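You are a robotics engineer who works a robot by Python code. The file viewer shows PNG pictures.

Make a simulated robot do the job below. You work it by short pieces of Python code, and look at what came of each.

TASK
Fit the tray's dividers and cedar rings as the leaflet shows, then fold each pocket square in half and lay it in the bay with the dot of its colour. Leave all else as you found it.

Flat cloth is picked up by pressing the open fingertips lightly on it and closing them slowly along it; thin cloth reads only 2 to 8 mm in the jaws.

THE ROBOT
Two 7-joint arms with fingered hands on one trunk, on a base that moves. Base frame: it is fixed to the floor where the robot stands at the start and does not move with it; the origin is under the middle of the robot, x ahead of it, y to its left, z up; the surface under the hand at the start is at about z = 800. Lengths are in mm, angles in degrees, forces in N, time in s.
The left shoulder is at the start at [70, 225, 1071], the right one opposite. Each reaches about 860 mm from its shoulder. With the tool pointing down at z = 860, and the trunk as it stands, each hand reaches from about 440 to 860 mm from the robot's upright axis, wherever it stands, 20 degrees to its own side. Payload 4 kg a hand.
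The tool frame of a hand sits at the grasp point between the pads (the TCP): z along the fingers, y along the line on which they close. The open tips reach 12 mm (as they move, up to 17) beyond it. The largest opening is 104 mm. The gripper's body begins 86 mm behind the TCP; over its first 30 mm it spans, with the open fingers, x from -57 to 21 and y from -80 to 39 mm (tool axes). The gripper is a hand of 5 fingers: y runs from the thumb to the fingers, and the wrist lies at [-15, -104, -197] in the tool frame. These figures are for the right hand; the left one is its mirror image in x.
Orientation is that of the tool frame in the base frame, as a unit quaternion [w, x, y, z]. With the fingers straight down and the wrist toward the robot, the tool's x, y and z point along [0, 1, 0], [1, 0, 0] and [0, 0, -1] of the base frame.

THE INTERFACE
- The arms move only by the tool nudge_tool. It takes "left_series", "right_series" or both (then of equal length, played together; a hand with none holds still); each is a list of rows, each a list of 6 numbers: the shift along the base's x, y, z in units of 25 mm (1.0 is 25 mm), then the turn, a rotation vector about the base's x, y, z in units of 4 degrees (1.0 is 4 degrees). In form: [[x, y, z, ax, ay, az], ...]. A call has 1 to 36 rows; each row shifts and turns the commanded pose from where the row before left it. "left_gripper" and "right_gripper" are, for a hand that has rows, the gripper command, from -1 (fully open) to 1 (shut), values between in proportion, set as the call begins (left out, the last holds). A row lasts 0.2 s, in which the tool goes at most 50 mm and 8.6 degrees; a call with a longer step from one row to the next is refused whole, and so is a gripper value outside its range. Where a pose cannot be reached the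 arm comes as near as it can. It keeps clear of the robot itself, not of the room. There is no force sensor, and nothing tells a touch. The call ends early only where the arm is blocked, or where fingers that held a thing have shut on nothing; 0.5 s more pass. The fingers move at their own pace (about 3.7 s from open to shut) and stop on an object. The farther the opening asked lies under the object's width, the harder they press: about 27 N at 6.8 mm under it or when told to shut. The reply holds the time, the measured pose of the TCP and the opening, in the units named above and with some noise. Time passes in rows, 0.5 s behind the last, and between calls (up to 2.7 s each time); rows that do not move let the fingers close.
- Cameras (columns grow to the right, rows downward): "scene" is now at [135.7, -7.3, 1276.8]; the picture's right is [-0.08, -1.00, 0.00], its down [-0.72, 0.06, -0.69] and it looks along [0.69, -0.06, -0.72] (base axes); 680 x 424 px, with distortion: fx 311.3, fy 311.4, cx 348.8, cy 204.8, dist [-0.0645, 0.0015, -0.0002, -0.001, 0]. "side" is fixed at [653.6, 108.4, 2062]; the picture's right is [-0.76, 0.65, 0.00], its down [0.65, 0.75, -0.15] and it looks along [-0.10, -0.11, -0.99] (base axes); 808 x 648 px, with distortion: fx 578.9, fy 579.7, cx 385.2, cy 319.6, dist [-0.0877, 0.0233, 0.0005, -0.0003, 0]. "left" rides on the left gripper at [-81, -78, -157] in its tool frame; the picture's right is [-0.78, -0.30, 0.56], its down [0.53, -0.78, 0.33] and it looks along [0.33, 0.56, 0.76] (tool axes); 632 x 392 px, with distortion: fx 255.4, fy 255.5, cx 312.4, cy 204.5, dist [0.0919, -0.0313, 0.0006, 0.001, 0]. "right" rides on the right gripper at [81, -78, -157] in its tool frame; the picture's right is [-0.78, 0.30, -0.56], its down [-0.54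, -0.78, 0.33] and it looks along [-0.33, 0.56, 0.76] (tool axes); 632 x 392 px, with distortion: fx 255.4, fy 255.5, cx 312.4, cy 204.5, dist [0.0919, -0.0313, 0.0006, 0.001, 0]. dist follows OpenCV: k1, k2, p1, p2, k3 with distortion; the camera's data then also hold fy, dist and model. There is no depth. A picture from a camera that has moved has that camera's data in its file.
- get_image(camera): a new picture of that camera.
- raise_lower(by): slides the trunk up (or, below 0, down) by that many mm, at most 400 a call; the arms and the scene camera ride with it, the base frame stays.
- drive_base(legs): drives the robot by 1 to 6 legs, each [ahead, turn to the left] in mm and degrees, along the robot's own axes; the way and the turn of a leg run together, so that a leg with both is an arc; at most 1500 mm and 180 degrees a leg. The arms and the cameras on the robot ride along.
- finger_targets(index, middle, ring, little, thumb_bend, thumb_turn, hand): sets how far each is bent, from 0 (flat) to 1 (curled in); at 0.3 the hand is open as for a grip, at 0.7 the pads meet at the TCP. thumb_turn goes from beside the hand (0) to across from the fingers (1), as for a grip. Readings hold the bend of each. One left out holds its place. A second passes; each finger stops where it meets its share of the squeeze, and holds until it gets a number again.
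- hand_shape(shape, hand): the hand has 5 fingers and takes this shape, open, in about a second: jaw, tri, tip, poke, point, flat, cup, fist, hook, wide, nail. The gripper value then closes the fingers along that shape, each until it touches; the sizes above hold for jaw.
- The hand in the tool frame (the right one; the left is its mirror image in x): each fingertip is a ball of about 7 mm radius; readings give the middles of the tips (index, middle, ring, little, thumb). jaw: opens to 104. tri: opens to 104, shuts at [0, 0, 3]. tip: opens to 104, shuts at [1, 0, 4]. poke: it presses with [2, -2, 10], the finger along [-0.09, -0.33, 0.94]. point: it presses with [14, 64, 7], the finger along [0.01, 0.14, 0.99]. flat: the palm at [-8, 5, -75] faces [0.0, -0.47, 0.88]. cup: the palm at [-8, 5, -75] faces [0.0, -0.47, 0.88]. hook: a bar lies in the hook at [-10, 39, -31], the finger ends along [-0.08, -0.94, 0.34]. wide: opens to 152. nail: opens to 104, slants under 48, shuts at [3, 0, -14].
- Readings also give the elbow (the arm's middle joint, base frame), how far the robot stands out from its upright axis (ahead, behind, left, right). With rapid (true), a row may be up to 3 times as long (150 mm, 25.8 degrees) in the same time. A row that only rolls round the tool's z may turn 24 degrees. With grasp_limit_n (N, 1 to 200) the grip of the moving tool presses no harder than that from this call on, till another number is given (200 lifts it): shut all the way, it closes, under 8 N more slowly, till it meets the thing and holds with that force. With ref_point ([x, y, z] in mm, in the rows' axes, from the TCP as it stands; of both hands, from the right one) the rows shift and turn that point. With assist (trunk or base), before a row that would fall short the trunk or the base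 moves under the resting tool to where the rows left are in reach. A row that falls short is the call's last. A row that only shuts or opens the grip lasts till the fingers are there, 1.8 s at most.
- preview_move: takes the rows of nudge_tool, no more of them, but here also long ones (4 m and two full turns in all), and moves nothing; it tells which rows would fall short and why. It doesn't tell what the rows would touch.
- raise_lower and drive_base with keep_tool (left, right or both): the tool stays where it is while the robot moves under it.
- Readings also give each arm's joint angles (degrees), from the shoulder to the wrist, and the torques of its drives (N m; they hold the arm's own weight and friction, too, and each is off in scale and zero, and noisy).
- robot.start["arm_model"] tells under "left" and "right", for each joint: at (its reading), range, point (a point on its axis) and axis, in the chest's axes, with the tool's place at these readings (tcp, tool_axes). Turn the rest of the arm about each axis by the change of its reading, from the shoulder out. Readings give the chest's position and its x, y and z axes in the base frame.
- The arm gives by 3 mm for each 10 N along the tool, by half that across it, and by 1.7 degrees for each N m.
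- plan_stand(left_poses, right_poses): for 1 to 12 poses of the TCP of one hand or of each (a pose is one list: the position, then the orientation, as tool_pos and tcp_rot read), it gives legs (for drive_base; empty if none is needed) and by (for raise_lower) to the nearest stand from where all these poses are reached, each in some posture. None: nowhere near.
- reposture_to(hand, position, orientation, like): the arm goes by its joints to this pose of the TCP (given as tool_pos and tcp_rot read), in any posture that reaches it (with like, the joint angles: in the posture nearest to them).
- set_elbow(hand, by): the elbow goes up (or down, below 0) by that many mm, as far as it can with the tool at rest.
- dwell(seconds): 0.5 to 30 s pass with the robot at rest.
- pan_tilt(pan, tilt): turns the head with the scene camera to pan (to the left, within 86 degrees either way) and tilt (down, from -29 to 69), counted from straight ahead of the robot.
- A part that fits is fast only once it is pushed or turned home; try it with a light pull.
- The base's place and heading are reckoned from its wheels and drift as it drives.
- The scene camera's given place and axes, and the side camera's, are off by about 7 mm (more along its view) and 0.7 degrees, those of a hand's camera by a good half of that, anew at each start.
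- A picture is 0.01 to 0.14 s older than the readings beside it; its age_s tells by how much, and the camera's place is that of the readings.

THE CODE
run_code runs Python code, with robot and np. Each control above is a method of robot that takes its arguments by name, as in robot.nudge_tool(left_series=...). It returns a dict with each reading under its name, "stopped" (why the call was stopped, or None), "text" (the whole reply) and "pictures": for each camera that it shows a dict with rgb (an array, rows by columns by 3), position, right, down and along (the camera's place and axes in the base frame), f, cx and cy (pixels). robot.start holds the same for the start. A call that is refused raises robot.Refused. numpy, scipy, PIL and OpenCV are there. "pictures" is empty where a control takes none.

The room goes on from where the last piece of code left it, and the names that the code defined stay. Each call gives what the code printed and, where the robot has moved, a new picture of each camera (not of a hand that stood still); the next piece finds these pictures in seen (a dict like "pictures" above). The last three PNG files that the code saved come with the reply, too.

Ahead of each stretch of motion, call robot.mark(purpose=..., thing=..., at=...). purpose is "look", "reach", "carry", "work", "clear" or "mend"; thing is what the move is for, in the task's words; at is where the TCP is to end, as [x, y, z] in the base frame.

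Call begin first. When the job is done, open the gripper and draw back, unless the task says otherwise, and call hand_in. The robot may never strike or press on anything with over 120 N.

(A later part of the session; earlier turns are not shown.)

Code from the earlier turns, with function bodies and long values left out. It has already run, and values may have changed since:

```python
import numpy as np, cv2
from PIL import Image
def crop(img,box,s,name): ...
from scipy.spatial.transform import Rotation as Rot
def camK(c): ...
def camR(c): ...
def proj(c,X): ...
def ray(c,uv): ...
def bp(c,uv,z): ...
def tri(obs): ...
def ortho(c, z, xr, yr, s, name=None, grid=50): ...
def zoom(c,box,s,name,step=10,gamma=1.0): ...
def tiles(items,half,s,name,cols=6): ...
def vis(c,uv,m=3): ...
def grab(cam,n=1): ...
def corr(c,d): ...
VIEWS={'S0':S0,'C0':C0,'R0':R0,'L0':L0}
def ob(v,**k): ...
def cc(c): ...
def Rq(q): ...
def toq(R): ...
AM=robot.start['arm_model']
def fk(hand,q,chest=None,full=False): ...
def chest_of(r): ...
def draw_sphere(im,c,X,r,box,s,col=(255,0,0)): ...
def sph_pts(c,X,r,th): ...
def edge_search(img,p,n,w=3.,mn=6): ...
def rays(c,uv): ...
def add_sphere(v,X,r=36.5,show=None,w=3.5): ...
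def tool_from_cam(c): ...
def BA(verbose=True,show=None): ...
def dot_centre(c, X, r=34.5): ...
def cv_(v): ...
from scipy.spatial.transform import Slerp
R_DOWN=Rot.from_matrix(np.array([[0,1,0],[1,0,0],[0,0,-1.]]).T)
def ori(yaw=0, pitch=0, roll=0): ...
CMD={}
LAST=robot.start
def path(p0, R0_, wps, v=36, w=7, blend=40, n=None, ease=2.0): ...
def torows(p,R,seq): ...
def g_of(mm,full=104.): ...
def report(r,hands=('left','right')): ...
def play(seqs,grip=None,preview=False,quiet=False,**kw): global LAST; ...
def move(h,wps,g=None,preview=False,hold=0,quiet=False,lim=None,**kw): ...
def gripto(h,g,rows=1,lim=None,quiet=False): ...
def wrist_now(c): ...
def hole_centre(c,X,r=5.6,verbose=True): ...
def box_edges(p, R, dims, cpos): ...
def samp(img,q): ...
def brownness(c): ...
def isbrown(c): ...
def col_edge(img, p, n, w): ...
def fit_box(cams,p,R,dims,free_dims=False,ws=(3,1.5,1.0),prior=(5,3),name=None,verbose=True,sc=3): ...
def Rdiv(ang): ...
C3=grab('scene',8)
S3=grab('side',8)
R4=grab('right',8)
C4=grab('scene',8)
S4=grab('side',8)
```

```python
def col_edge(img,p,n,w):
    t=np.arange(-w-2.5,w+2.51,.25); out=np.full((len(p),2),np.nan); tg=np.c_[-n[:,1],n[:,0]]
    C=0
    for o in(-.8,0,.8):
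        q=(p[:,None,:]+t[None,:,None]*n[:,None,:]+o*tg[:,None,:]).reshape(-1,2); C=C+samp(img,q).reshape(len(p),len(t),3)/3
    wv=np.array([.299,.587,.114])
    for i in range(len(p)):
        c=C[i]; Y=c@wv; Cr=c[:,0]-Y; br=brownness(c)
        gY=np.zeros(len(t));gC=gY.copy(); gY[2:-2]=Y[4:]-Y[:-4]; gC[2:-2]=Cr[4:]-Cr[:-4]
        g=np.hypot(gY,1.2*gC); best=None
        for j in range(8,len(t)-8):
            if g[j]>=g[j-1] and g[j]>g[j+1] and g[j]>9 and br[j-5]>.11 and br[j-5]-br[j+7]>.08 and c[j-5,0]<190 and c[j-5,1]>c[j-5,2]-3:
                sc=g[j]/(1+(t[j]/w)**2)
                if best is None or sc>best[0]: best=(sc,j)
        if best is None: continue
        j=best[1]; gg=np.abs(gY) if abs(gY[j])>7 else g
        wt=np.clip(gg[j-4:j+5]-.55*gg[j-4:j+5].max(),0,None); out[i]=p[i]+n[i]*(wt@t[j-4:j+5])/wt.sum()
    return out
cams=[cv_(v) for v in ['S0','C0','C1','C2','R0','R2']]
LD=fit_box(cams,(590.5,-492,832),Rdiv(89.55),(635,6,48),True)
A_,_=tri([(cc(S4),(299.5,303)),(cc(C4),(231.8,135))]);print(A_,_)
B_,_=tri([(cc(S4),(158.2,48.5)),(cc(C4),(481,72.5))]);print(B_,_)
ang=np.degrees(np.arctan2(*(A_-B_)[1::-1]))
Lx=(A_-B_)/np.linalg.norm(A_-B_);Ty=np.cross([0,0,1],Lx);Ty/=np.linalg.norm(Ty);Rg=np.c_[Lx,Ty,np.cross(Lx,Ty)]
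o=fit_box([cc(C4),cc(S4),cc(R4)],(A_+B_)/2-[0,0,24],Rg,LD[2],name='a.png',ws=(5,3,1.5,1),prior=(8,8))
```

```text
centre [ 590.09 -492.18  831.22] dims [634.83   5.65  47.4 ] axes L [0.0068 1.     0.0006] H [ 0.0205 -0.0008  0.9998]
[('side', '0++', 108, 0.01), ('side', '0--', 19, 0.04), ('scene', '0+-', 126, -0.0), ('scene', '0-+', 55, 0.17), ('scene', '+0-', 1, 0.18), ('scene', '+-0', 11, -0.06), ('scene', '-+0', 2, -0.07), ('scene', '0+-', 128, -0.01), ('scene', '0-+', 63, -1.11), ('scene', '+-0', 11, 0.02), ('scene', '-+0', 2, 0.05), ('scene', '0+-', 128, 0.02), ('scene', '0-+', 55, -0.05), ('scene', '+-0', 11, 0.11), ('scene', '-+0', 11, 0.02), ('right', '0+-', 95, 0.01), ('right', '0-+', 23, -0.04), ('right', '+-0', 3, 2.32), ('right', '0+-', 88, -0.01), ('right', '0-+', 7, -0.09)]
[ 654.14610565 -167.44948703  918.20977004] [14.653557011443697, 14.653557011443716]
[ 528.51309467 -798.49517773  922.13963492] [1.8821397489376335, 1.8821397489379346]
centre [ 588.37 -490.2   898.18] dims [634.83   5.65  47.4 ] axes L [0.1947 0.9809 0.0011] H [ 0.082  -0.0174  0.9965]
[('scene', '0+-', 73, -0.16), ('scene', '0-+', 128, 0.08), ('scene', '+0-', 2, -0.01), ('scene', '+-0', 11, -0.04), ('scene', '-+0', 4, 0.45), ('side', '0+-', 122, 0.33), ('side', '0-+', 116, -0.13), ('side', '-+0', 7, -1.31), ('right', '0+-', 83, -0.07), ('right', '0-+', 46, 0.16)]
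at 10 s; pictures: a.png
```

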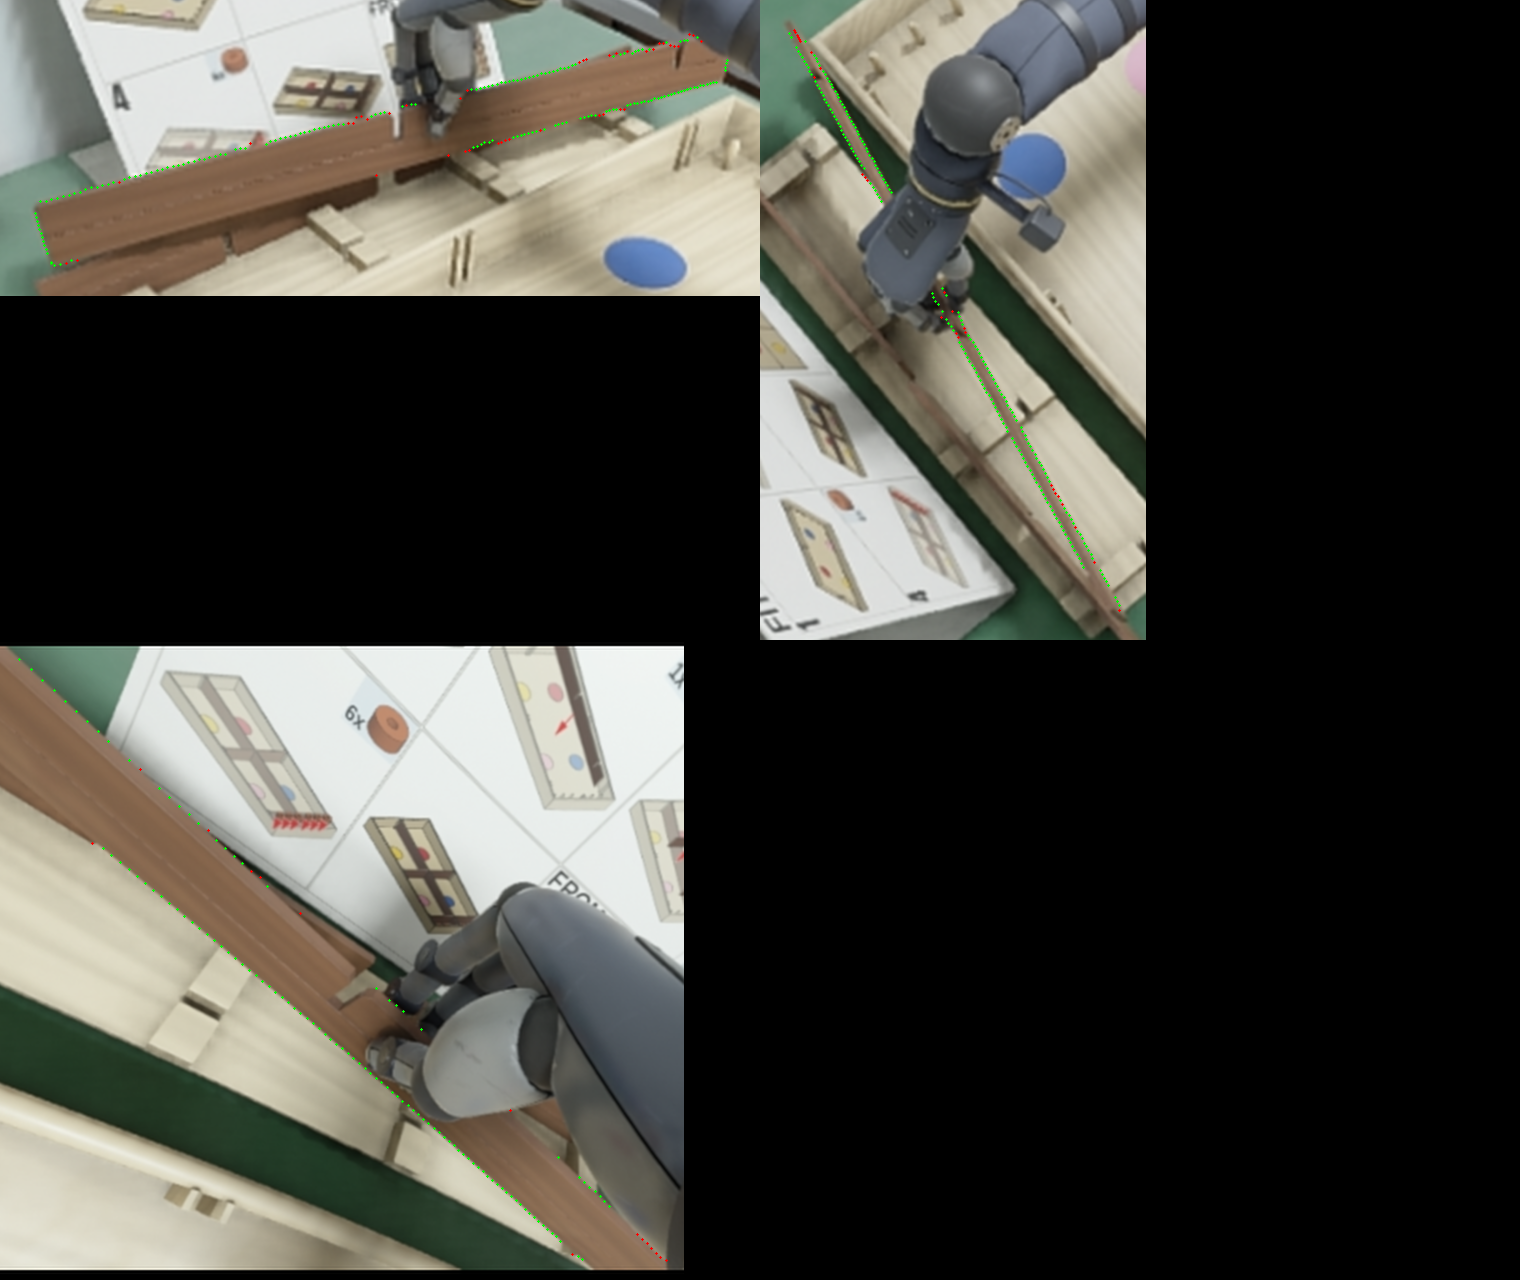

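```python
TRAY=dict(x=350.4,y=-491.4,yaw=-.44)
def tray(a,b,z=0.): 
    t=np.radians(TRAY['yaw']); return np.array([TRAY['x']+a*np.cos(t)-b*np.sin(t),TRAY['y']+a*np.sin(t)+b*np.cos(t),z])
def hand_for(objp,objR,h,held_p,held_R):
    # commanded pose that moves the held thing from (held_p,held_R) to (objp,objR)
    D=Rot.from_matrix(objR@held_R.T); p,R=CMD[h]
    return objp+D.apply(p-held_p),D*R
pT,RT=hand_for(tray(0,0,888),Rdiv(90+TRAY['yaw']),'right',o[0],o[1]); print(pT,(RT*R_DOWN.inv()).as_rotvec(degrees=True))
# own inverse kinematics with the elbow swivel left free
RNG={h:np.array(AM[h]['range']) for h in AM}
def chest_at(head=0,z=1070.7,xy=(0,0)): return np.array([xy[0],xy[1],z]),Rot.from_euler('z',head,degrees=True).as_matrix()
def ik(h,p,R,q0,chest,margin=0,iters=60,center=0.):
    q=np.array(q0,float); Rm=R.as_matrix(); lo=RNG[h][:,0]+margin; hi=RNG[h][:,1]-margin
    for i in range(iters):
        P_,Rt,pts,axs=fk(h,q,chest,True)
        e=np.r_[p-P_,Rot.from_matrix(Rm@Rt.T).as_rotvec()*200]
        if np.linalg.norm(e)<.2 and (center==0 or i>25): break
        J=np.array([np.r_[np.cross(a,P_-pp),a*200] for pp,a in zip(pts,axs)]).T*np.pi/180
        free=np.ones(7)
        for k in range(3):
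            Jf=J*free; Ji=Jf.T@np.linalg.inv(Jf@Jf.T+.02*np.eye(6)); dq=Ji@e
            if center and i<25:
                push=np.clip(25-(q-lo),0,None)-np.clip(25-(hi-q),0,None); dq+=(np.eye(7)-Ji@Jf)@(push*free)*center
            bad=((q<=lo+1e-6)&(dq<0))|((q>=hi-1e-6)&(dq>0))
            if not bad.any(): break
            free[bad]=0
        m=np.abs(dq).max(); q=np.clip(q+dq*min(1,12/max(m,1e-9)),lo,hi)
    return q,np.linalg.norm(e),pts[3]
q=LAST['right_joint angles']
for z in (0,-56):
    print(ik('right',pT+[0,0,z],RT,q,chest_at()))
move('right',[((470,-489,906),None),(pT,RT),(pT-[0,0,56],None)],preview=True)
```

```text
[ 352.09538138 -489.71247146  895.98723174] [-0.53330901 -4.7851828  10.32806795]
(array([  56.5930238 ,  121.46459558,  -67.81035156,  128.50491497,  -91.66104695,   33.15844925, -172.        ]), 25.893223663932964, array([ -44.91600937, -506.6370948 , 1200.57439424]))
(array([  -2.36535376,  136.15133956,  -54.99889057,  122.41908061, -107.88531342,  -19.72432294, -145.65675721]), 0.0010539054098084439, array([  90.5279233 , -465.45044494, 1296.79663519]))
right hand would fall short: row 7, 8, 9 (row 7: joint 7 at its end (1 is at the shoulder); short by 19.0 mm and 2.0 degrees; another posture of the arm reaches the last pose; with assist the robot looks for a place from which the rows are in reach)
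right fingertips at the last pose, as now bent (base frame): [[358.0, -482.0, 837.0], [358.0, -503.0, 837.0], [359.0, -516.0, 842.0], [360.0, -531.0, 854.0], [343.0, -489.0, 838.0]]
at 10 s; pictures: scene, side
```

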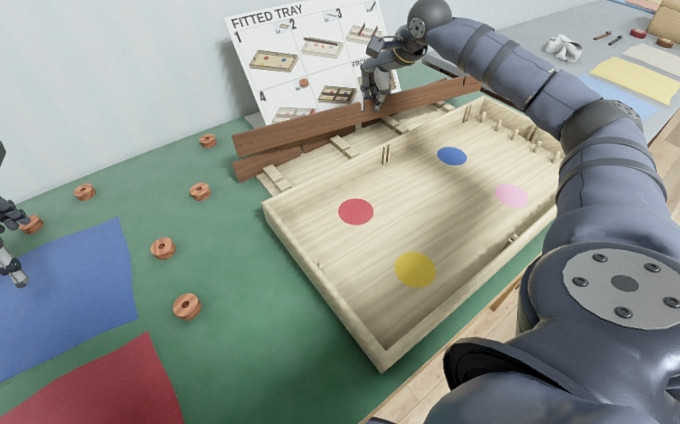

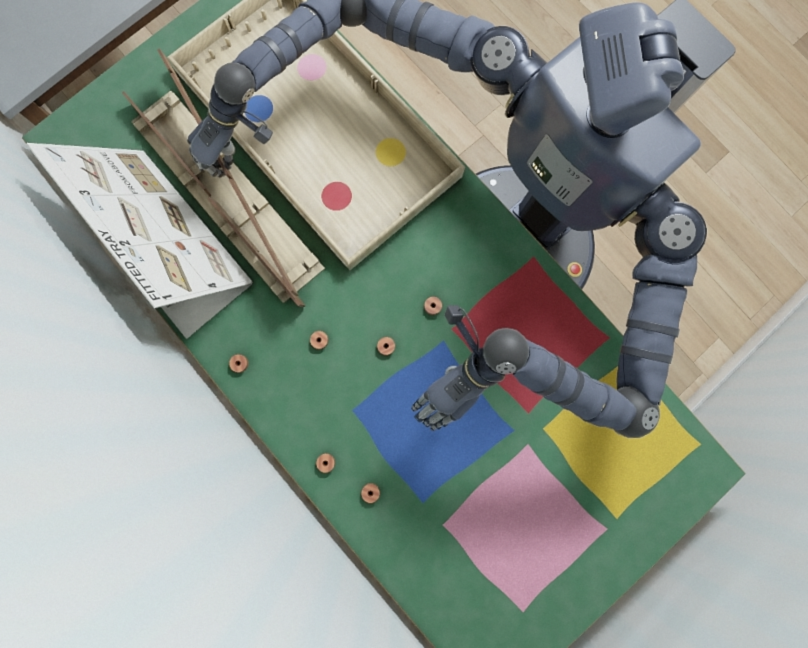

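```python
def arm_sols(h,p,R,chest,sw_list):
    # analytic-ish: swivel angle 0 = elbow lowest, positive = outward/up
    m=AM[h]; cp,cR=chest; pl=cR.T@(np.array(p,float)-cp); Rl=cR.T@R.as_matrix()
    Sh=np.array(m['point'][1]); W0=np.array(m['point'][5]); E0=np.array(m['point'][3]); ax=[np.array(a)/np.linalg.norm(a) for a in m['axis']]
    T0=np.array(m['tool_axes']).T; wt=T0.T@(W0-np.array(m['tcp'])); Wt=pl+Rl@wt; D=np.linalg.norm(Wt-Sh)
    qs=np.linspace(0,150,301); Ws=E0+Rot.from_rotvec(np.outer(np.radians(qs-m['at'][3]),ax[3])).apply(W0-E0); ds=np.linalg.norm(Ws-Sh,axis=1)
    k=np.argmax(ds)
    if D>ds[k] or D<ds[-1]: return []
    q4=np.interp(-D,-ds[k:],qs[k:]); R4=Rot.from_rotvec(np.radians(q4-m['at'][3])*ax[3]); W1=E0+R4.apply(W0-E0)
    def frame(u,v): u=u/np.linalg.norm(u); v=v-u*(u@v); v/=np.linalg.norm(v); return np.c_[u,v,np.cross(u,v)]
    F0=frame(W1-Sh,E0-Sh); u=(Wt-Sh)/D; out=[]
    def solve3(Rm,a1,a2,a3):
        # Rm = R(a1,t1)R(a2,t2)R(a3,t3)
        v=Rm@a3; c=a1@a2; al=(a1@v-c*(a2@a3))/(1-c*c); be=(a2@a3-c*(a1@v))/(1-c*c); cr=np.cross(a1,a2)
        g2=(1-al*al-be*be-2*al*be*c)/(cr@cr); res=[]
        for sg in(1,-1):
            z=al*a1+be*a2+sg*np.sqrt(max(g2,0))*cr
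            an=lambda a,x,y:np.arctan2(a@np.cross(x,y),x@y-(a@x)*(a@y))
            t2=an(a2,a3,z);t1=an(a1,z,v); M=(Rot.from_rotvec(a1*t1)*Rot.from_rotvec(a2*t2)).as_matrix().T@Rm
            x=np.cross(a3,a2); res.append(np.degrees([t1,t2,an(a3,x,M@x)]))
        return res
    wrap=lambda a:(a+180)%360-180
    for sw in sw_list:
        v=Rot.from_rotvec(u*np.radians(sw)*(-1 if h=='right' else 1)).apply([0,0,-1.]); Rs=frame(u,v)@F0.T
        Rw=(Rs@R4.as_matrix()).T@Rl@T0.T
        for a in solve3(Rs,*ax[:3]):
            qa=wrap(a+m['at'][:3])
            if not(-40<qa[1]<160 and -90<qa[0]<180 and abs(qa[2])<160): continue
            for b in solve3(Rw,*ax[4:]):
                q=np.r_[qa,q4,wrap(b+m['at'][4:])]; mg=np.minimum(q-RNG[h][:,0],RNG[h][:,1]-q)
                out.append((sw,q,mg.min(),cp+cR@(Sh+Rs@(E0-Sh))))
    return out
for lab,(p_,R_) in [('now',CMD['right']),('hover',(pT,RT)),('in',(pT-[0,0,56],RT))]:
  for zc in (1071,1170,1270):
    print(lab,zc)
    for sw,q,mg,e in arm_sols('right',p_,R_,chest_at(z=zc),[20,45,70,95,120,145]):
        if q[5]>0: print('  ',sw,q.round(0),round(mg),e.round(0))
```

```text
now 1071
   20 [  44.   39.    9.   84. -143.   98.  170.] 2 [ 261. -435.  901.]
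   45 [  44.   55.  -11.   84. -125.   85. -178.] -6 [ 218. -493.  947.]
   70 [  60.   70.  -44.   84. -108.   70. -171.] 1 [ 188. -529. 1020.]
   95 [ 111.   73. -112.   84.  -91.   53. -167.] 5 [ 178. -536. 1105.]
   95 [ -69.  107.   68.   84.  -91.   53. -167.] -3 [ 178. -536. 1105.]
   120 [ 141.   61. -159.   84.  -70.   36. -171.] -12 [ 188. -511. 1187.]
   120 [ -39.  119.   21.   84.  -70.   36. -171.] 1 [ 188. -511. 1187.]
   145 [-34. 135.  -2.  84. -33.  22. 167.] 5 [ 217. -460. 1251.]
now 1170
   20 [  32.   34.   13.   83. -146.   87.  166.] 6 [ 231. -414.  951.]
   45 [  31.   50.   -5.   83. -130.   75.  178.] -6 [ 196. -477.  997.]
   70 [  40.   65.  -32.   83. -115.   61. -172.] 0 [ 178. -520. 1068.]
   95 [  81.   73.  -90.   83. -100.   45. -166.] 6 [ 181. -536. 1152.]
   120 [ 121.   65. -147.   83.  -82.   28. -165.] 0 [ 205. -520. 1233.]
   120 [ -59.  115.   33.   83.  -82.   28. -165.] 7 [ 205. -520. 1233.]
   145 [-49. 130.   5.  83. -42.  12. 172.] 0 [ 244. -477. 1295.]
now 1270
   20 [  25.   30.   15.   76. -148.   74.  160.] 12 [ 208. -392. 1021.]
   45 [  24.   44.   -4.   76. -133.   64.  173.] -1 [ 183. -455. 1061.]
   70 [  31.   59.  -30.   76. -120.   51. -176.] -4 [ 177. -502. 1124.]
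   95 [  57.   68.  -74.   76. -107.   36. -167.] 5 [ 191. -524. 1198.]
   120 [  94.   65. -129.   76.  -92.   21. -161.] 11 [ 224. -517. 1269.]
   120 [ -86.  115.   51.   76.  -92.   21. -161.] -20 [ 224. -517. 1269.]
   145 [-70. 127.  17.  76. -50.   5. 176.] -4 [ 269. -483. 1324.]
hover 1071
   20 [   1.   39.   55.  123. -115.  111.  162.] 4 [  86. -444.  824.]
   45 [ -24.   50.   60.  123. -103.   90.  169.] 3 [  -2. -490.  887.]
   45 [ 156.  130. -120.  123. -103.   90.  169.] 3 [  -2. -490.  887.]
   70 [-58.  59.  75. 123. -92.  67. 172.] 0 [ -59. -517.  986.]
   70 [ 122.  121. -105.  123.  -92.   67.  172.] 0 [ -59. -517.  986.]
   95 [ 79. 120. -81. 123. -80.  45. 170.] 2 [ -74. -521. 1102.]
   120 [ 42. 127. -63. 123. -57.  24. 156.] 16 [ -46. -500. 1214.]
   145 [ 15. 138. -56. 123.  18.  15.  88.] 9 [  22. -459. 1300.]
hover 1170
   20 [  -6.   25.   54.  121. -124.  101.  148.] 14 [  52. -380.  879.]
   20 [ 174.  155. -126.  121. -124.  101.  148.] -8 [  52. -380.  879.]
   45 [ -26.   38.   51.  121. -112.   81.  158.] 14 [ -26. -441.  939.]
   45 [ 154.  142. -129.  121. -112.   81.  158.] 5 [ -26. -441.  939.]
   70 [ -49.   51.   54.  121. -103.   60.  166.] 6 [ -69. -492. 1034.]
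   70 [ 131.  129. -126.  121. -103.   60.  166.] 6 [ -69. -492. 1034.]
   95 [-83.  62.  69. 121. -95.  38. 170.] -17 [ -69. -524. 1145.]
   95 [  97.  118. -111.  121.  -95.   38.  170.] 2 [ -69. -524. 1145.]
   120 [ 50. 116. -82. 121. -82.  16. 169.] 3 [ -25. -531. 1253.]
   145 [  9. 123. -60. 121.  69.   8.  28.] 23 [  53. -511. 1335.]
hover 1270
   20 [ -10.   16.   51.  113. -129.   88.  135.] 27 [  28. -329.  959.]
   45 [ -26.   29.   43.  113. -118.   70.  147.] 25 [ -39. -399. 1011.]
   45 [ 154.  151. -137.  113. -118.   70.  147.] -4 [ -39. -399. 1011.]
   70 [ -42.   45.   38.  113. -110.   51.  157.] 15 [ -70. -467. 1093.]
   70 [ 138.  135. -142.  113. -110.   51.  157.] 5 [ -70. -467. 1093.]
   95 [ -63.   61.   40.  113. -105.   30.  167.] 3 [ -57. -520. 1189.]
   95 [ 117.  119. -140.  113. -105.   30.  167.] 5 [ -57. -520. 1189.]
   120 [  75.  106. -116.  113. -108.   10. -176.] -4 [  -3. -547. 1281.]
   145 [180.  73. 122. 113. 106.  12. -17.] -10 [  81. -545. 1353.]
   145 [ -0. 107. -58. 113. 106.  12. -17.] 31 [  81. -545. 1353.]
in 1071
   20 [  -3.   31.   55.  122. -120.  106.  154.] 9 [  66. -407.  795.]
   20 [ 177.  149. -125.  122. -120.  106.  154.] -7 [  66. -407.  795.]
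   45 [ -25.   43.   55.  122. -108.   85.  163.] 9 [ -17. -462.  858.]
   45 [ 155.  137. -125.  122. -108.   85.  163.] 9 [ -17. -462.  858.]
   70 [-53.  54.  62. 122. -99.  63. 169.] 3 [ -66. -504.  956.]
   70 [ 127.  126. -118.  122.  -99.   63.  169.] 3 [ -66. -504.  956.]
   95 [ 89. 119. -98. 122. -89.  41. 170.] 2 [ -72. -524. 1071.]
   120 [ 46. 121. -73. 122. -71.  19. 163.] 9 [ -34. -519. 1181.]
   145 [ 12. 130. -58. 122.  40.   9.  61.] 17 [  40. -490. 1267.]
in 1170
   20 [  -9.   19.   53.  117. -127.   94.  141.] 21 [  36. -349.  865.]
   45 [ -26.   33.   46.  117. -116.   75.  152.] 20 [ -36. -416.  922.]
   45 [ 154.  147. -134.  117. -116.   75.  152.] 0 [ -36. -416.  922.]
   70 [ -45.   47.   45.  117. -108.   55.  161.] 11 [ -71. -478. 1010.]
   70 [ 135.  133. -135.  117. -108.   55.  161.] 11 [ -71. -478. 1010.]
   95 [ -72.   62.   52.  117. -101.   34.  169.] -6 [ -63. -523. 1114.]
   95 [ 108.  119. -128.  117. -101.   34.  169.] 3 [ -63. -523. 1114.]
   120 [ 61. 110. -98. 117. -97.  12. 178.] -6 [ -13. -542. 1213.]
   145 [  5. 114. -60. 117.  98.  10.  -5.] 27 [  70. -533. 1291.]
in 1270
   20 [ -11.   12.   50.  106. -130.   81.  128.] 34 [  22. -310.  954.]
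   45 [ -25.   26.   39.  106. -120.   64.  140.] 32 [ -39. -382. 1000.]
   45 [ 155.  154. -141.  106. -120.   64.  140.] -7 [ -39. -382. 1000.]
   70 [ -38.   42.   30.  106. -112.   45.  151.] 21 [ -64. -454. 1073.]
   70 [ 142.  138. -150.  106. -112.   45.  151.] -3 [ -64. -454. 1073.]
   95 [ -52.   59.   25.  106. -107.   26.  163.] 9 [ -46. -513. 1158.]
   95 [ 128.  121. -155.  106. -107.   26.  163.] -8 [ -46. -513. 1158.]
   120 [ -77.   77.   33.  106. -120.    7. -168.] -11 [   9. -549. 1239.]
   120 [ 103.  103. -147.  106. -120.    7. -168.] 0 [   9. -549. 1239.]
   145 [164.  81. 134. 106. 108.  15. -22.] 6 [  93. -553. 1303.]
   145 [-16.  99. -46. 106. 108.  15. -22.] 38 [  93. -553. 1303.]
at 10 s; pictures: none, as the robot has not moved
```

```python
def best_wound(p_,R_,chest,h='right'):
    b=[s for s in arm_sols(h,p_,R_,chest,np.arange(0,170,5)) if s[1][4]+s[1][6]<-180]
    b.sort(key=lambda s:-s[2]); return b[0] if b else None
Rmid=Slerp([0,1],Rot.concatenate([CMD['right'][1],RT]))(.5)
for zc in (1170,1220,1270,1320,1370,1420):
    print(zc)
    for lab,(p_,R_) in [('now',CMD['right']),('mid',((470,-489,906),Rmid)),('hover',(pT,RT)),('in',(pT-[0,0,60],RT))]:
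        s=best_wound(p_,R_,chest_at(z=zc)); print('   ',lab,None if s is None else (s[0],s[1].round(0),round(s[2]),s[3].round(0)))
```

```text
1170
    now (110, array([ 110.,   70., -129.,   83.,  -90.,   35., -164.]), 8, array([ 193., -530., 1202.]))
    mid (150, array([ -24.,  128.,  -25.,  107., -111.,   -4., -130.]), 19, array([ 165., -492., 1341.]))
    hover (140, array([  16.,  121.,  -63.,  121., -137.,   -4., -128.]), 23, array([  36., -517., 1322.]))
    in (130, array([  37.,  109.,  -81.,  117., -109.,    3., -166.]), 6, array([  18., -543., 1245.]))
1220
    now (115, array([ 103.,   68., -129.,   81.,  -92.,   28., -162.]), 10, array([ 207., -525., 1238.]))
    mid (135, array([ -26.,  112.,  -16.,  104., -113.,    6., -139.]), 33, array([ 139., -533., 1318.]))
    hover (165, array([ 159.,   55.,  132.,  117.,  -81.,  -27., -176.]), -4, array([ 147., -503., 1381.]))
    in (125, array([  64.,  104., -109.,  112., -123.,    5., -159.]), 13, array([  14., -550., 1240.]))
1270
    now (120, array([  94.,   65., -129.,   76.,  -92.,   21., -161.]), 11, array([ 224., -517., 1269.]))
    mid (130, array([ -43.,  104.,   -1.,  100., -128.,    8., -131.]), 23, array([ 140., -545., 1316.]))
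    hover (125, array([  60.,  105., -104.,  113., -118.,    6., -163.]), 9, array([  12., -549., 1298.]))
    in (125, array([  94.,  100., -143.,  105., -153.,    4., -133.]), 4, array([  25., -552., 1251.]))
1320
    now (125, array([  86.,   61., -128.,   70.,  -90.,   14., -162.]), 10, array([ 242., -506., 1296.]))
    mid (120, array([  80.,   83., -121.,   95., -125.,   12., -144.]), 26, array([ 125., -550., 1300.]))
    hover (125, array([  87.,  100., -134.,  107., -146.,    4., -140.]), 13, array([  23., -552., 1309.]))
    in (120, array([ -47.,   75.,   -0.,   98., -129.,    3., -164.]), 8, array([  22., -544., 1249.]))
1370
    now (120, array([  69.,   58., -111.,   63.,  -90.,   14., -169.]), 3, array([ 244., -497., 1297.]))
    mid (120, array([  51.,   78.,  -95.,   88., -134.,    9., -139.]), 30, array([ 137., -544., 1313.]))
    hover (120, array([ -52.,   76.,    5.,   99., -128.,    4., -164.]), 8, array([  20., -546., 1306.]))
    in None
1420
    now (145, array([  74.,   47., -139.,   52., -155.,   -5.,  -84.]), 8, array([ 291., -457., 1341.]))
    mid (120, array([  39.,   72.,  -86.,   79., -141.,    6., -134.]), 23, array([ 148., -532., 1326.]))
    hover (120, array([ -30.,   72.,  -19.,   91., -117.,    1., -178.]), -6, array([  33., -538., 1319.]))
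    in (120, array([ -14.,   66.,  -37.,   78., -150.,   -5., -148.]), 14, array([  51., -521., 1274.]))
at 10 s; pictures: none, as the robot has not moved
```

```python
def pv(h,wps,**kw):
    s=path(*CMD[h],wps,**kw)
    if len(s)>36: s=path(*CMD[h],wps,**{**kw,'n':36})
    t=robot.preview_move(**{h+'_series':torows(*CMD[h],s)})['text'].split('\n')[0]
    return len(s),t[:230]
Rn=CMD['right'][1]
def pit(R,a): return Rot.from_rotvec([0,-a,0],degrees=True)*R
dn=[(pT-[0,0,4],RT),(pT-[0,0,58],None)]
print(pv('right',[((470,-489,906),None)]+dn,v=15,w=3))
print(pv('right',[((360,-489,900),None)]+dn,v=15,w=3))
print(pv('right',dn,v=15,w=3))
for a in (10,20,30):
    for xm in (500,430,370):
        print(a,xm,pv('right',[((xm,-489,906),pit(Rn,a))]+dn,v=15,w=3))
for s in arm_sols('right',pT,RT,chest_at(),np.arange(125,180,5)):
    if s[1][4]<0: print(s[0],s[1].round(0),round(s[2]))
for s in arm_sols('right',pT-[0,0,58],RT,chest_at(),np.arange(125,180,5)):
    if s[1][4]<0: print(s[0],s[1].round(0),round(s[2]))
```

```text
(22, 'right hand would fall short: row 14, 15, 16, 17 (row 14: joint 7 at its end (1 is at the shoulder); short by 12.0 mm and 1.0 degrees; another posture of the arm reaches the last pose; with assist the robot looks for a place from w')
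(25, 'right hand would fall short: row 18, 19, 20, 21 (row 18: joint 7 at its end (1 is at the shoulder); short by 4.0 mm and 2.0 degrees; another posture of the arm reaches the last pose; with assist the robot looks for a place from wh')
(22, 'right hand would fall short: row 12, 14, 15, 16, 17 (row 12: joint 7 at its end (1 is at the shoulder); short by 15.0 mm and 1.0 degrees; another posture of the arm reaches the last pose; with assist the robot looks for a place fr')
10 500 (22, 'right hand would fall short: row 13, 14, 15, 16, 18 (row 13: joint 7 at its end (1 is at the shoulder); short by 10.0 mm and 1.0 degrees; another posture of the arm reaches the last pose; with assist the robot looks for a place fr')
10 430 (22, 'right hand would fall short: row 15, 16, 17, 18 (row 15: joint 7 at its end (1 is at the shoulder); short by 14.0 mm and 2.0 degrees; another posture of the arm reaches the last pose; with assist the robot looks for a place from w')
10 370 (25, 'right hand would fall short: row 18, 19, 20 (row 18: joint 7 at its end (1 is at the shoulder); short by 7.0 mm and 3.0 degrees; another posture of the arm reaches the last pose; with assist the robot looks for a place from which ')
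20 500 (23, 'right hand would fall short: row 14, 15, 16, 17, 18 (row 14: joint 7 at its end (1 is at the shoulder); short by 11.0 mm and 2.0 degrees; another posture of the arm reaches the last pose; with assist the robot looks for a place fr')
20 430 (23, 'every row is in reach')
20 370 (27, 'every row is in reach')
30 500 (26, 'every row is in reach')
30 430 (26, 'every row is in reach')
30 370 (30, 'every row is in reach')
125 [ 36. 129. -61. 123. -48.  20. 149.] 18
130 [ 30. 131. -59. 123. -36.  17. 138.] 16
135 [ 24. 133. -57. 123. -20.  15. 124.] 14
140 [ 19. 136. -56. 123.  -1.  14. 106.] 11
145 [  15.  138.  -56.  123. -162.  -15.  -91.] 2
150 [  10.  140.  -55.  123. -146.  -17. -106.] 7
155 [   5.  143.  -55.  123. -133.  -20. -117.] 4
160 [   1.  145.  -55.  123. -124.  -23. -125.] 2
165 [ 177.   32.  125.  123. -117.  -27. -130.] -7
165 [  -3.  148.  -55.  123. -117.  -27. -130.] -1
170 [ 173.   30.  124.  123. -111.  -31. -134.] -3
170 [  -7.  150.  -56.  123. -111.  -31. -134.] -3
175 [ 169.   28.  123.  123. -107.  -36. -136.] 1
175 [ -11.  152.  -57.  123. -107.  -36. -136.] -5
125 [ 38. 122. -69. 122. -63.  14. 157.] 15
130 [ 31. 123. -66. 122. -50.  11. 145.] 22
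135 [ 24. 125. -63. 122. -26.   8. 123.] 22
140 [  17.  127.  -60.  122. -170.   -7.  -91.] -6
145 [  12.  129.  -58.  122. -139.   -9. -120.] 18
150 [   6.  132.  -57.  122. -122.  -13. -135.] 15
155 [   1.  134.  -56.  122. -112.  -17. -143.] 13
160 [ 176.   43.  125.  122. -106.  -21. -148.] -6
160 [  -4.  137.  -55.  122. -106.  -21. -148.] 10
165 [ 171.   41.  126.  122. -101.  -25. -150.] -1
165 [  -9.  139.  -54.  122. -101.  -25. -150.] 8
170 [ 167.   38.  126.  122.  -97.  -30. -152.] 3
170 [ -13.  142.  -54.  122.  -97.  -30. -152.] 5
175 [ 163.   36.  126.  122.  -94.  -34. -153.] 7
175 [ -17.  144.  -54.  122.  -94.  -34. -153.] 3
at 10 s; pictures: scene, side
```

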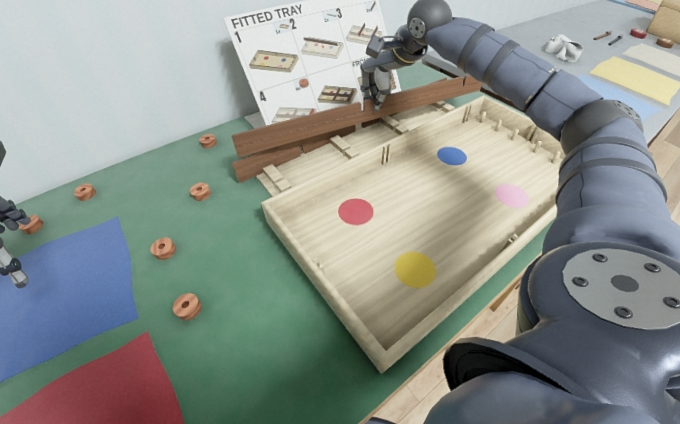

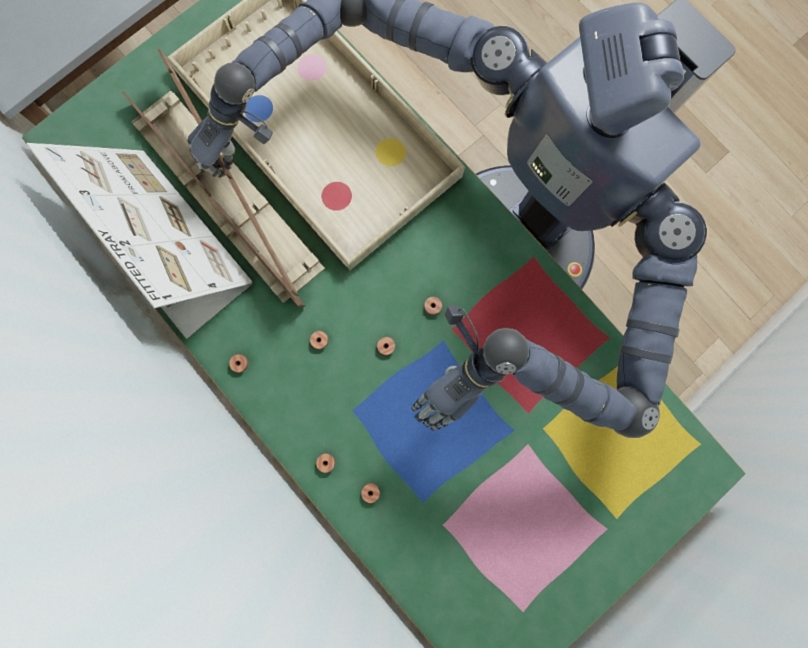

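```python
def sync(r,hands=('left','right')):
    for h in hands:
        p,R=tool_from_cam(grab(h,1)); CMD[h]=[p,Rot.from_matrix(R)]
z0=LAST['chest position'][2]
r=robot.raise_lower(by=70); LAST=r
for h in CMD: CMD[h][0]=CMD[h][0]+[0,0,r['chest position'][2]-z0]
report(r)
Lax=o[1][:,0]
def pit(R,a): return Rot.from_rotvec(-Lax*a,degrees=True)*R
dn=[(pT+[0,0,2],RT),(pT-[0,0,62],None)]
for a in (0,10,20,30):
    for xm in (500,450,400):
        print(a,xm,pv('right',[((xm,-489,950),pit(Rn,a))]+dn,v=15,w=3))
```

```text
left pos [ 561.   160.9 1017. ] err [ 0.7 -0.3  1.1] roterr [ 0.   0.2 -0.1] open 103.7 q [74.2, 39.9, -55.9, 110.9, 52.7, -98.1, 56.2]
right pos [ 590.9 -489.1  975.3] err [-0.1 -0.1  1.1] roterr [0.  0.2 0. ] open 0.0 q [69.2, 72.1, -56.6, 84.4, -104.3, 66.3, -169.3]
t 11.5 stopped None chest [0.7, -0.5, 1138.9]
0 500 (23, 'right hand would fall short: row 14, 15, 16, 17 (row 14: joint 7 at its end (1 is at the shoulder); short by 8.0 mm and 1.0 degrees; another posture of the arm reaches the last pose; with assist the robot looks for a place from wh')
0 450 (24, 'right hand would fall short: row 16, 17, 18 (row 16: joint 7 at its end (1 is at the shoulder); short by 15.0 mm and 2.0 degrees; another posture of the arm reaches the last pose; with assist the robot looks for a place from which')
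0 400 (24, 'right hand would fall short: row 17, 18, 19 (row 17: joint 7 at its end (1 is at the shoulder); short by 15.0 mm and 3.0 degrees; another posture of the arm reaches the last pose; with assist the robot looks for a place from which')
10 500 (23, 'right hand would fall short: row 15, 16, 17, 18 (row 15: joint 7 at its end (1 is at the shoulder); short by 14.0 mm and 1.0 degrees; another posture of the arm reaches the last pose; with assist the robot looks for a place from w')
10 450 (24, 'right hand would fall short: row 16, 17, 18 (row 16: joint 7 at its end (1 is at the shoulder); short by 9.0 mm and 1.0 degrees; another posture of the arm reaches the last pose; with assist the robot looks for a place from which ')
10 400 (24, 'right hand would fall short: row 17, 18, 19 (row 17: joint 7 at its end (1 is at the shoulder); short by 9.0 mm and 2.0 degrees; another posture of the arm reaches the last pose; with assist the robot looks for a place from which ')
20 500 (24, 'every row is in reach')
20 450 (24, 'every row is in reach')
20 400 (26, 'every row is in reach')
30 500 (27, 'every row is in reach')
30 450 (26, 'every row is in reach')
30 400 (29, 'every row is in reach')
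at 11 s; pictures: scene, right, left, side
```

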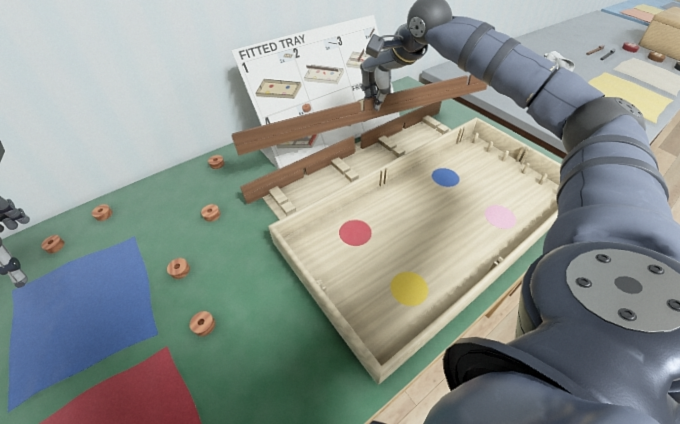

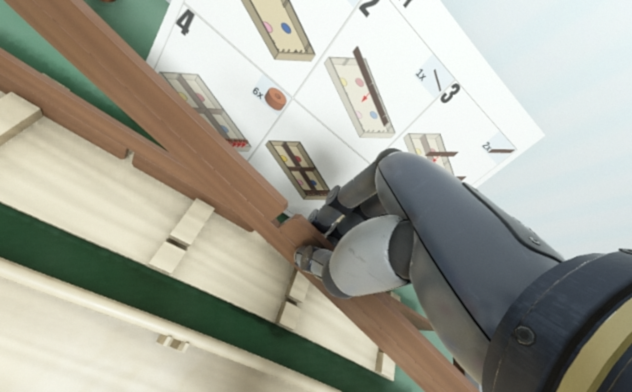

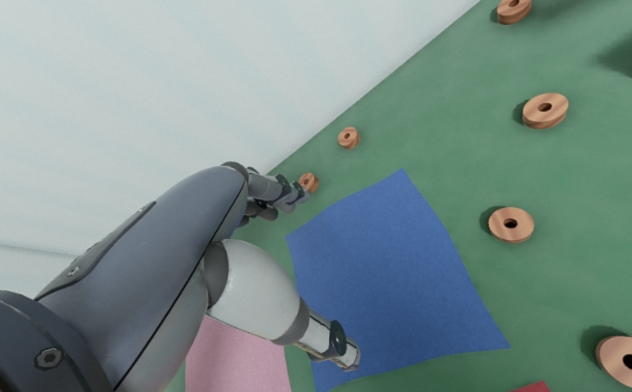

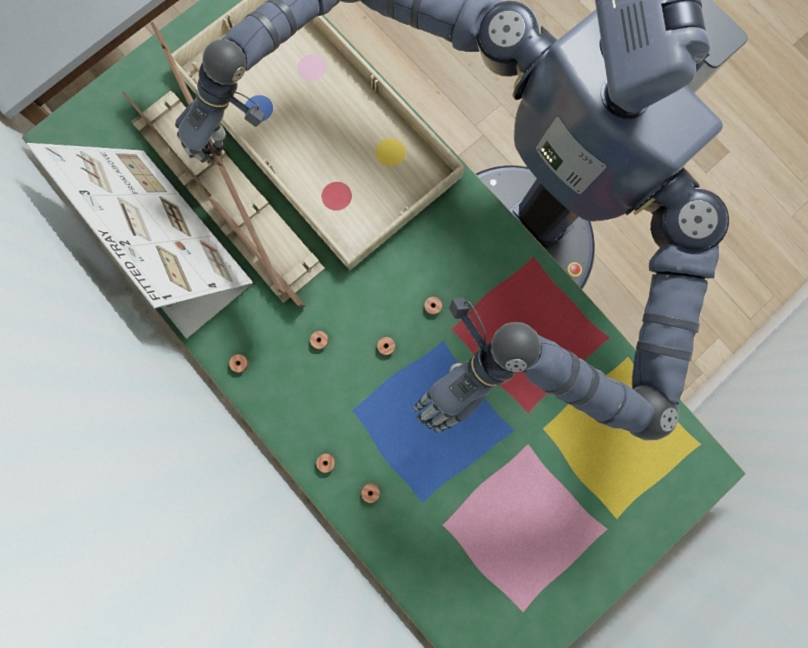

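```python
wp=[((465,-489,950),pit(Rn,25)),(pT+[0,0,5],RT)]
print(pv('right',wp,v=15,w=3))
move('right',wp,v=15,w=3)
R5=grab('right',8); C5=grab('scene',10); S5=grab('side',10)
o=fit_box([cc(C5),cc(S5),cc(R5)],tray(0,0,893),Rdiv(89.56),LD[2],name='a.png',ws=(4,2,1.2,1),prior=(8,8))
def ends(o): 
    p,R,d=o
    t=np.radians(TRAY['yaw']); M=np.array([[np.cos(t),np.sin(t),0],[-np.sin(t),np.cos(t),0],[0,0,1]])
    for s in(1,-1): print('end',s,'bottom',(M@(p+s*R[:,0]*d[0]/2-R[:,2]*d[2]/2-tray(0,0))).round(1),'top',(M@(p+s*R[:,0]*d[0]/2+R[:,2]*d[2]/2-tray(0,0))).round(1))
ends(o)
```

```text
(19, 'every row is in reach')
right pos [ 351.5 -489.8  903.2] err [-0.6 -0.1  2.2] roterr [ 0.   0.2 -0.1] open 0.0 q [4.4, 132.1, -56.5, 122.4, -117.8, -13.6, -138.8]
t 15.7 stopped None chest [0.2, -0.3, 1138.9]
centre [ 350.1  -494.05  894.47] dims [634.83   5.65  47.4 ] axes L [-0.0749  0.9971  0.0108] H [-0.0525 -0.0148  0.9985]
[('scene', '0+-', 86, 0.24), ('scene', '0-+', 80, 0.07), ('scene', '+0-', 2, 0.08), ('scene', '+-0', 8, -0.29), ('side', '0++', 83, -0.33), ('side', '0--', 132, 0.1), ('side', '+0-', 2, -0.21), ('side', '++0', 11, -0.15), ('right', '0+-', 101, -0.15), ('right', '0-+', 50, 0.09)]
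end 1 bottom [-25.2 314.  874.2] top [-27.7 313.3 921.6]
end -1 bottom [  27.2 -318.6  867.4] top [  24.7 -319.3  914.7]
at 16 s; pictures: scene, right, side, a.png
```

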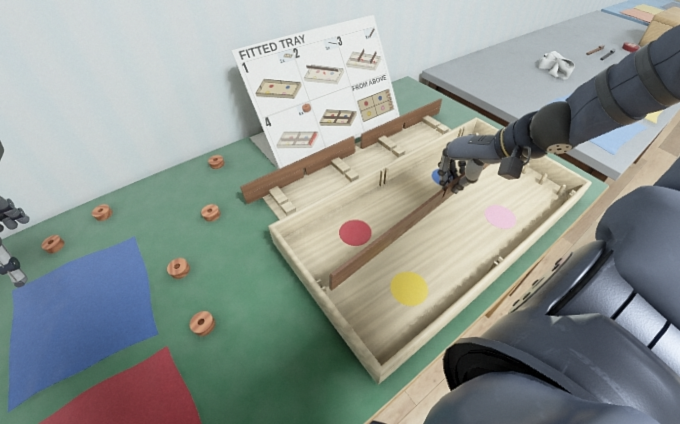

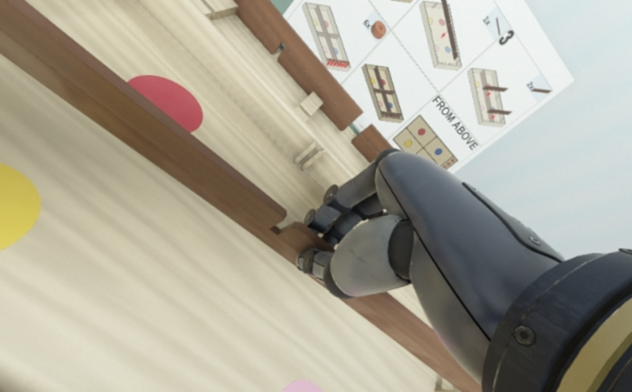

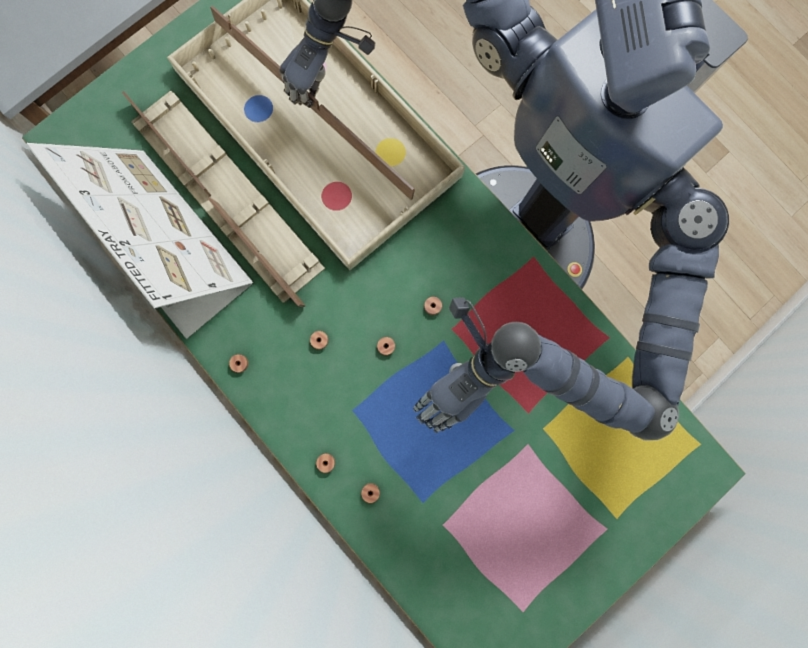

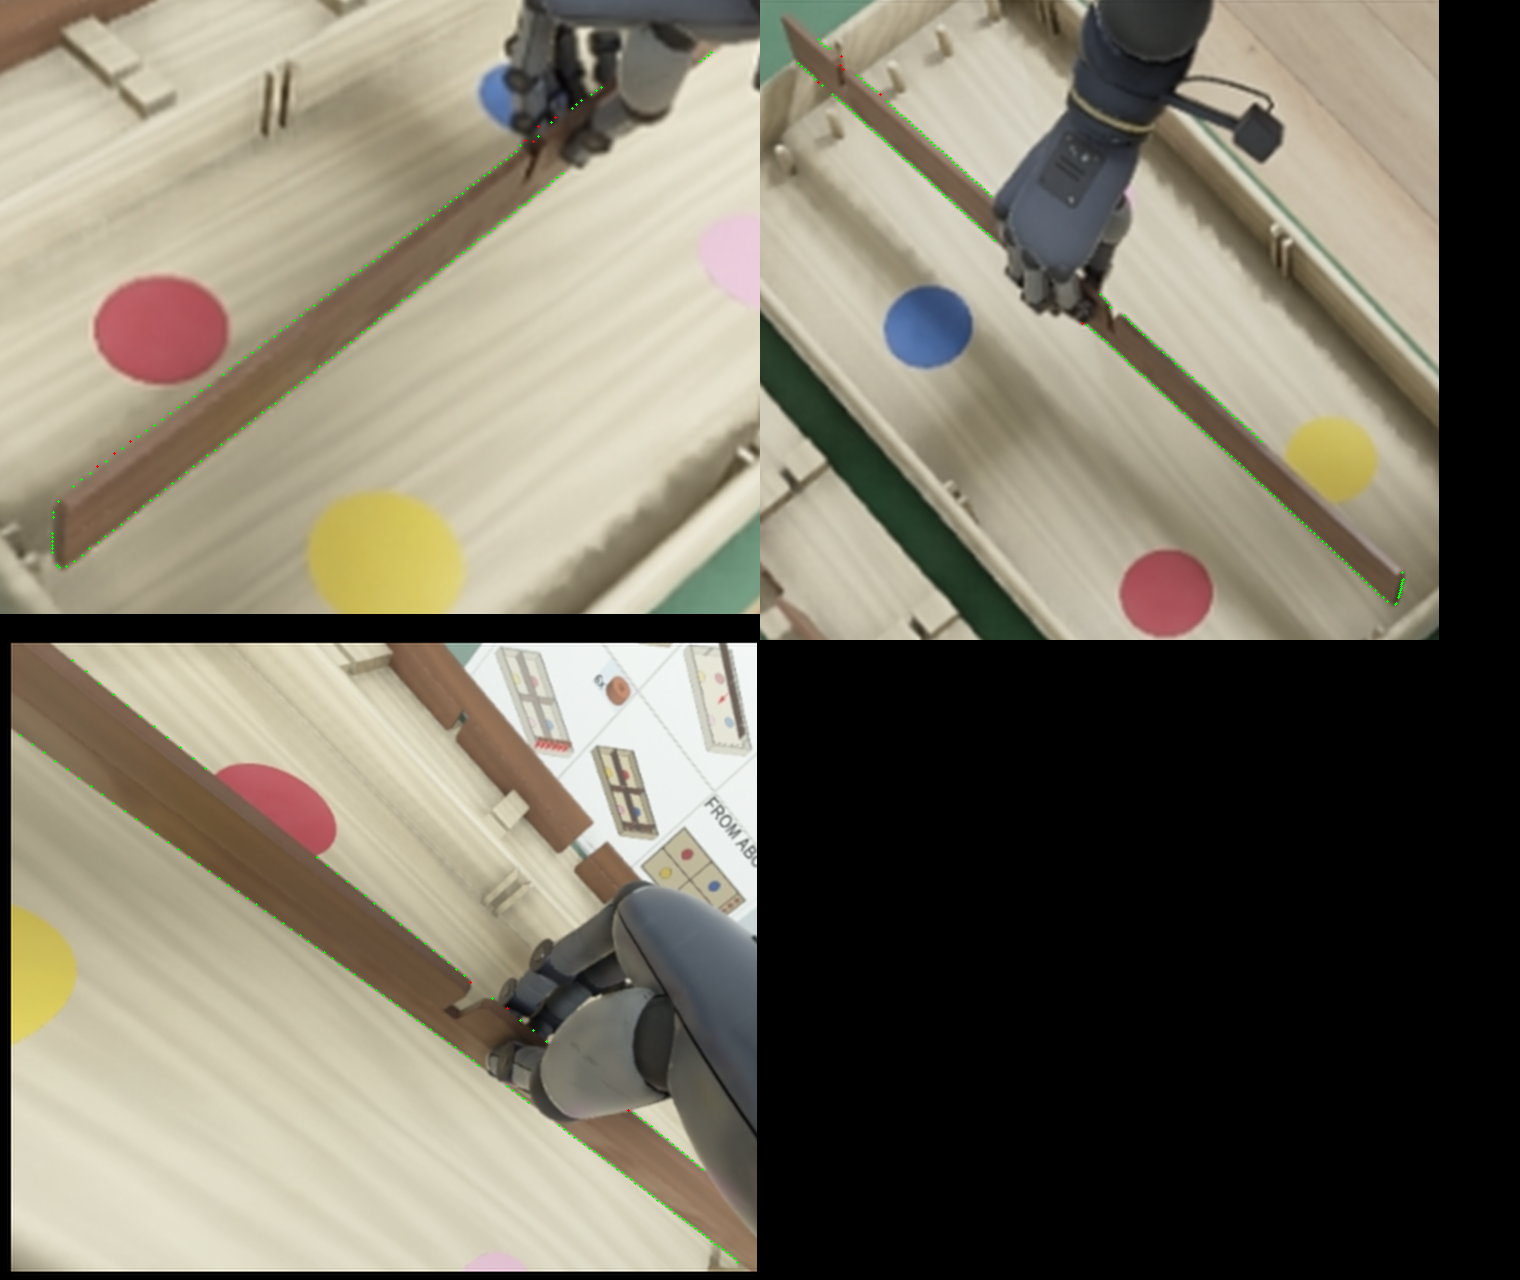

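```python
def align(o,target_p,target_R,v=6,w=1.0,h='right'):
    p,R=hand_for(target_p,target_R,h,o[0],o[1]); print(pv(h,[(p,R)],v=v,w=w)); move(h,[(p,R)],v=v,w=w)
def measure(p,R,dims,name='a.png',ws=(4,2,1.2,1)):
    global Rl,Cl,Sl
    Rl=grab('right',6); Cl=grab('scene',10); Sl=grab('side',10)
    o=fit_box([cc(Cl),cc(Sl),cc(Rl)],p,R,dims,name=name,ws=ws,prior=(8,8)); ends(o); return o
align(o,tray(0,0,886.5),Rdiv(89.56))
o=measure(tray(0,0,886.5),Rdiv(89.56),LD[2],name=None)
a=zoom(Sl,(205,-5,255,40),12);b=zoom(Sl,(380,180,430,225),12);c=zoom(Cl,(300,255,350,300),12)
Image.fromarray(np.hstack([a,b,c])).save('b.png')
```

```text
(8, 'every row is in reach')
right pos [ 352.9 -487.8  894.8] err [-0.2 -0.6  2. ] roterr [ 0.1 -0.3  0. ] open 0.0 q [8.3, 129.1, -55.3, 123.9, -114.4, -3.4, -139.8]
t 17.7 stopped None chest [0.5, -0.2, 1138.9]
centre [ 350.57 -491.8   886.55] dims [634.83   5.65  47.4 ] axes L [ 0.0211  0.9998 -0.0011] H [0.0087 0.0009 1.    ]
[('scene', '0+-', 99, 0.17), ('scene', '0-+', 70, 0.08), ('scene', '+0-', 2, -0.01), ('scene', '+-0', 5, -0.06), ('side', '0++', 88, -0.25), ('side', '0--', 119, 0.13), ('side', '++0', 4, -0.12), ('right', '0+-', 100, -0.13), ('right', '0-+', 51, 0.06)]
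end 1 bottom [  4.2 317.  862.5] top [  4.6 317.  909.9]
end -1 bottom [  -4.3 -317.8  863.2] top [  -3.9 -317.8  910.6]
at 18 s; pictures: scene, right, side, b.png
```

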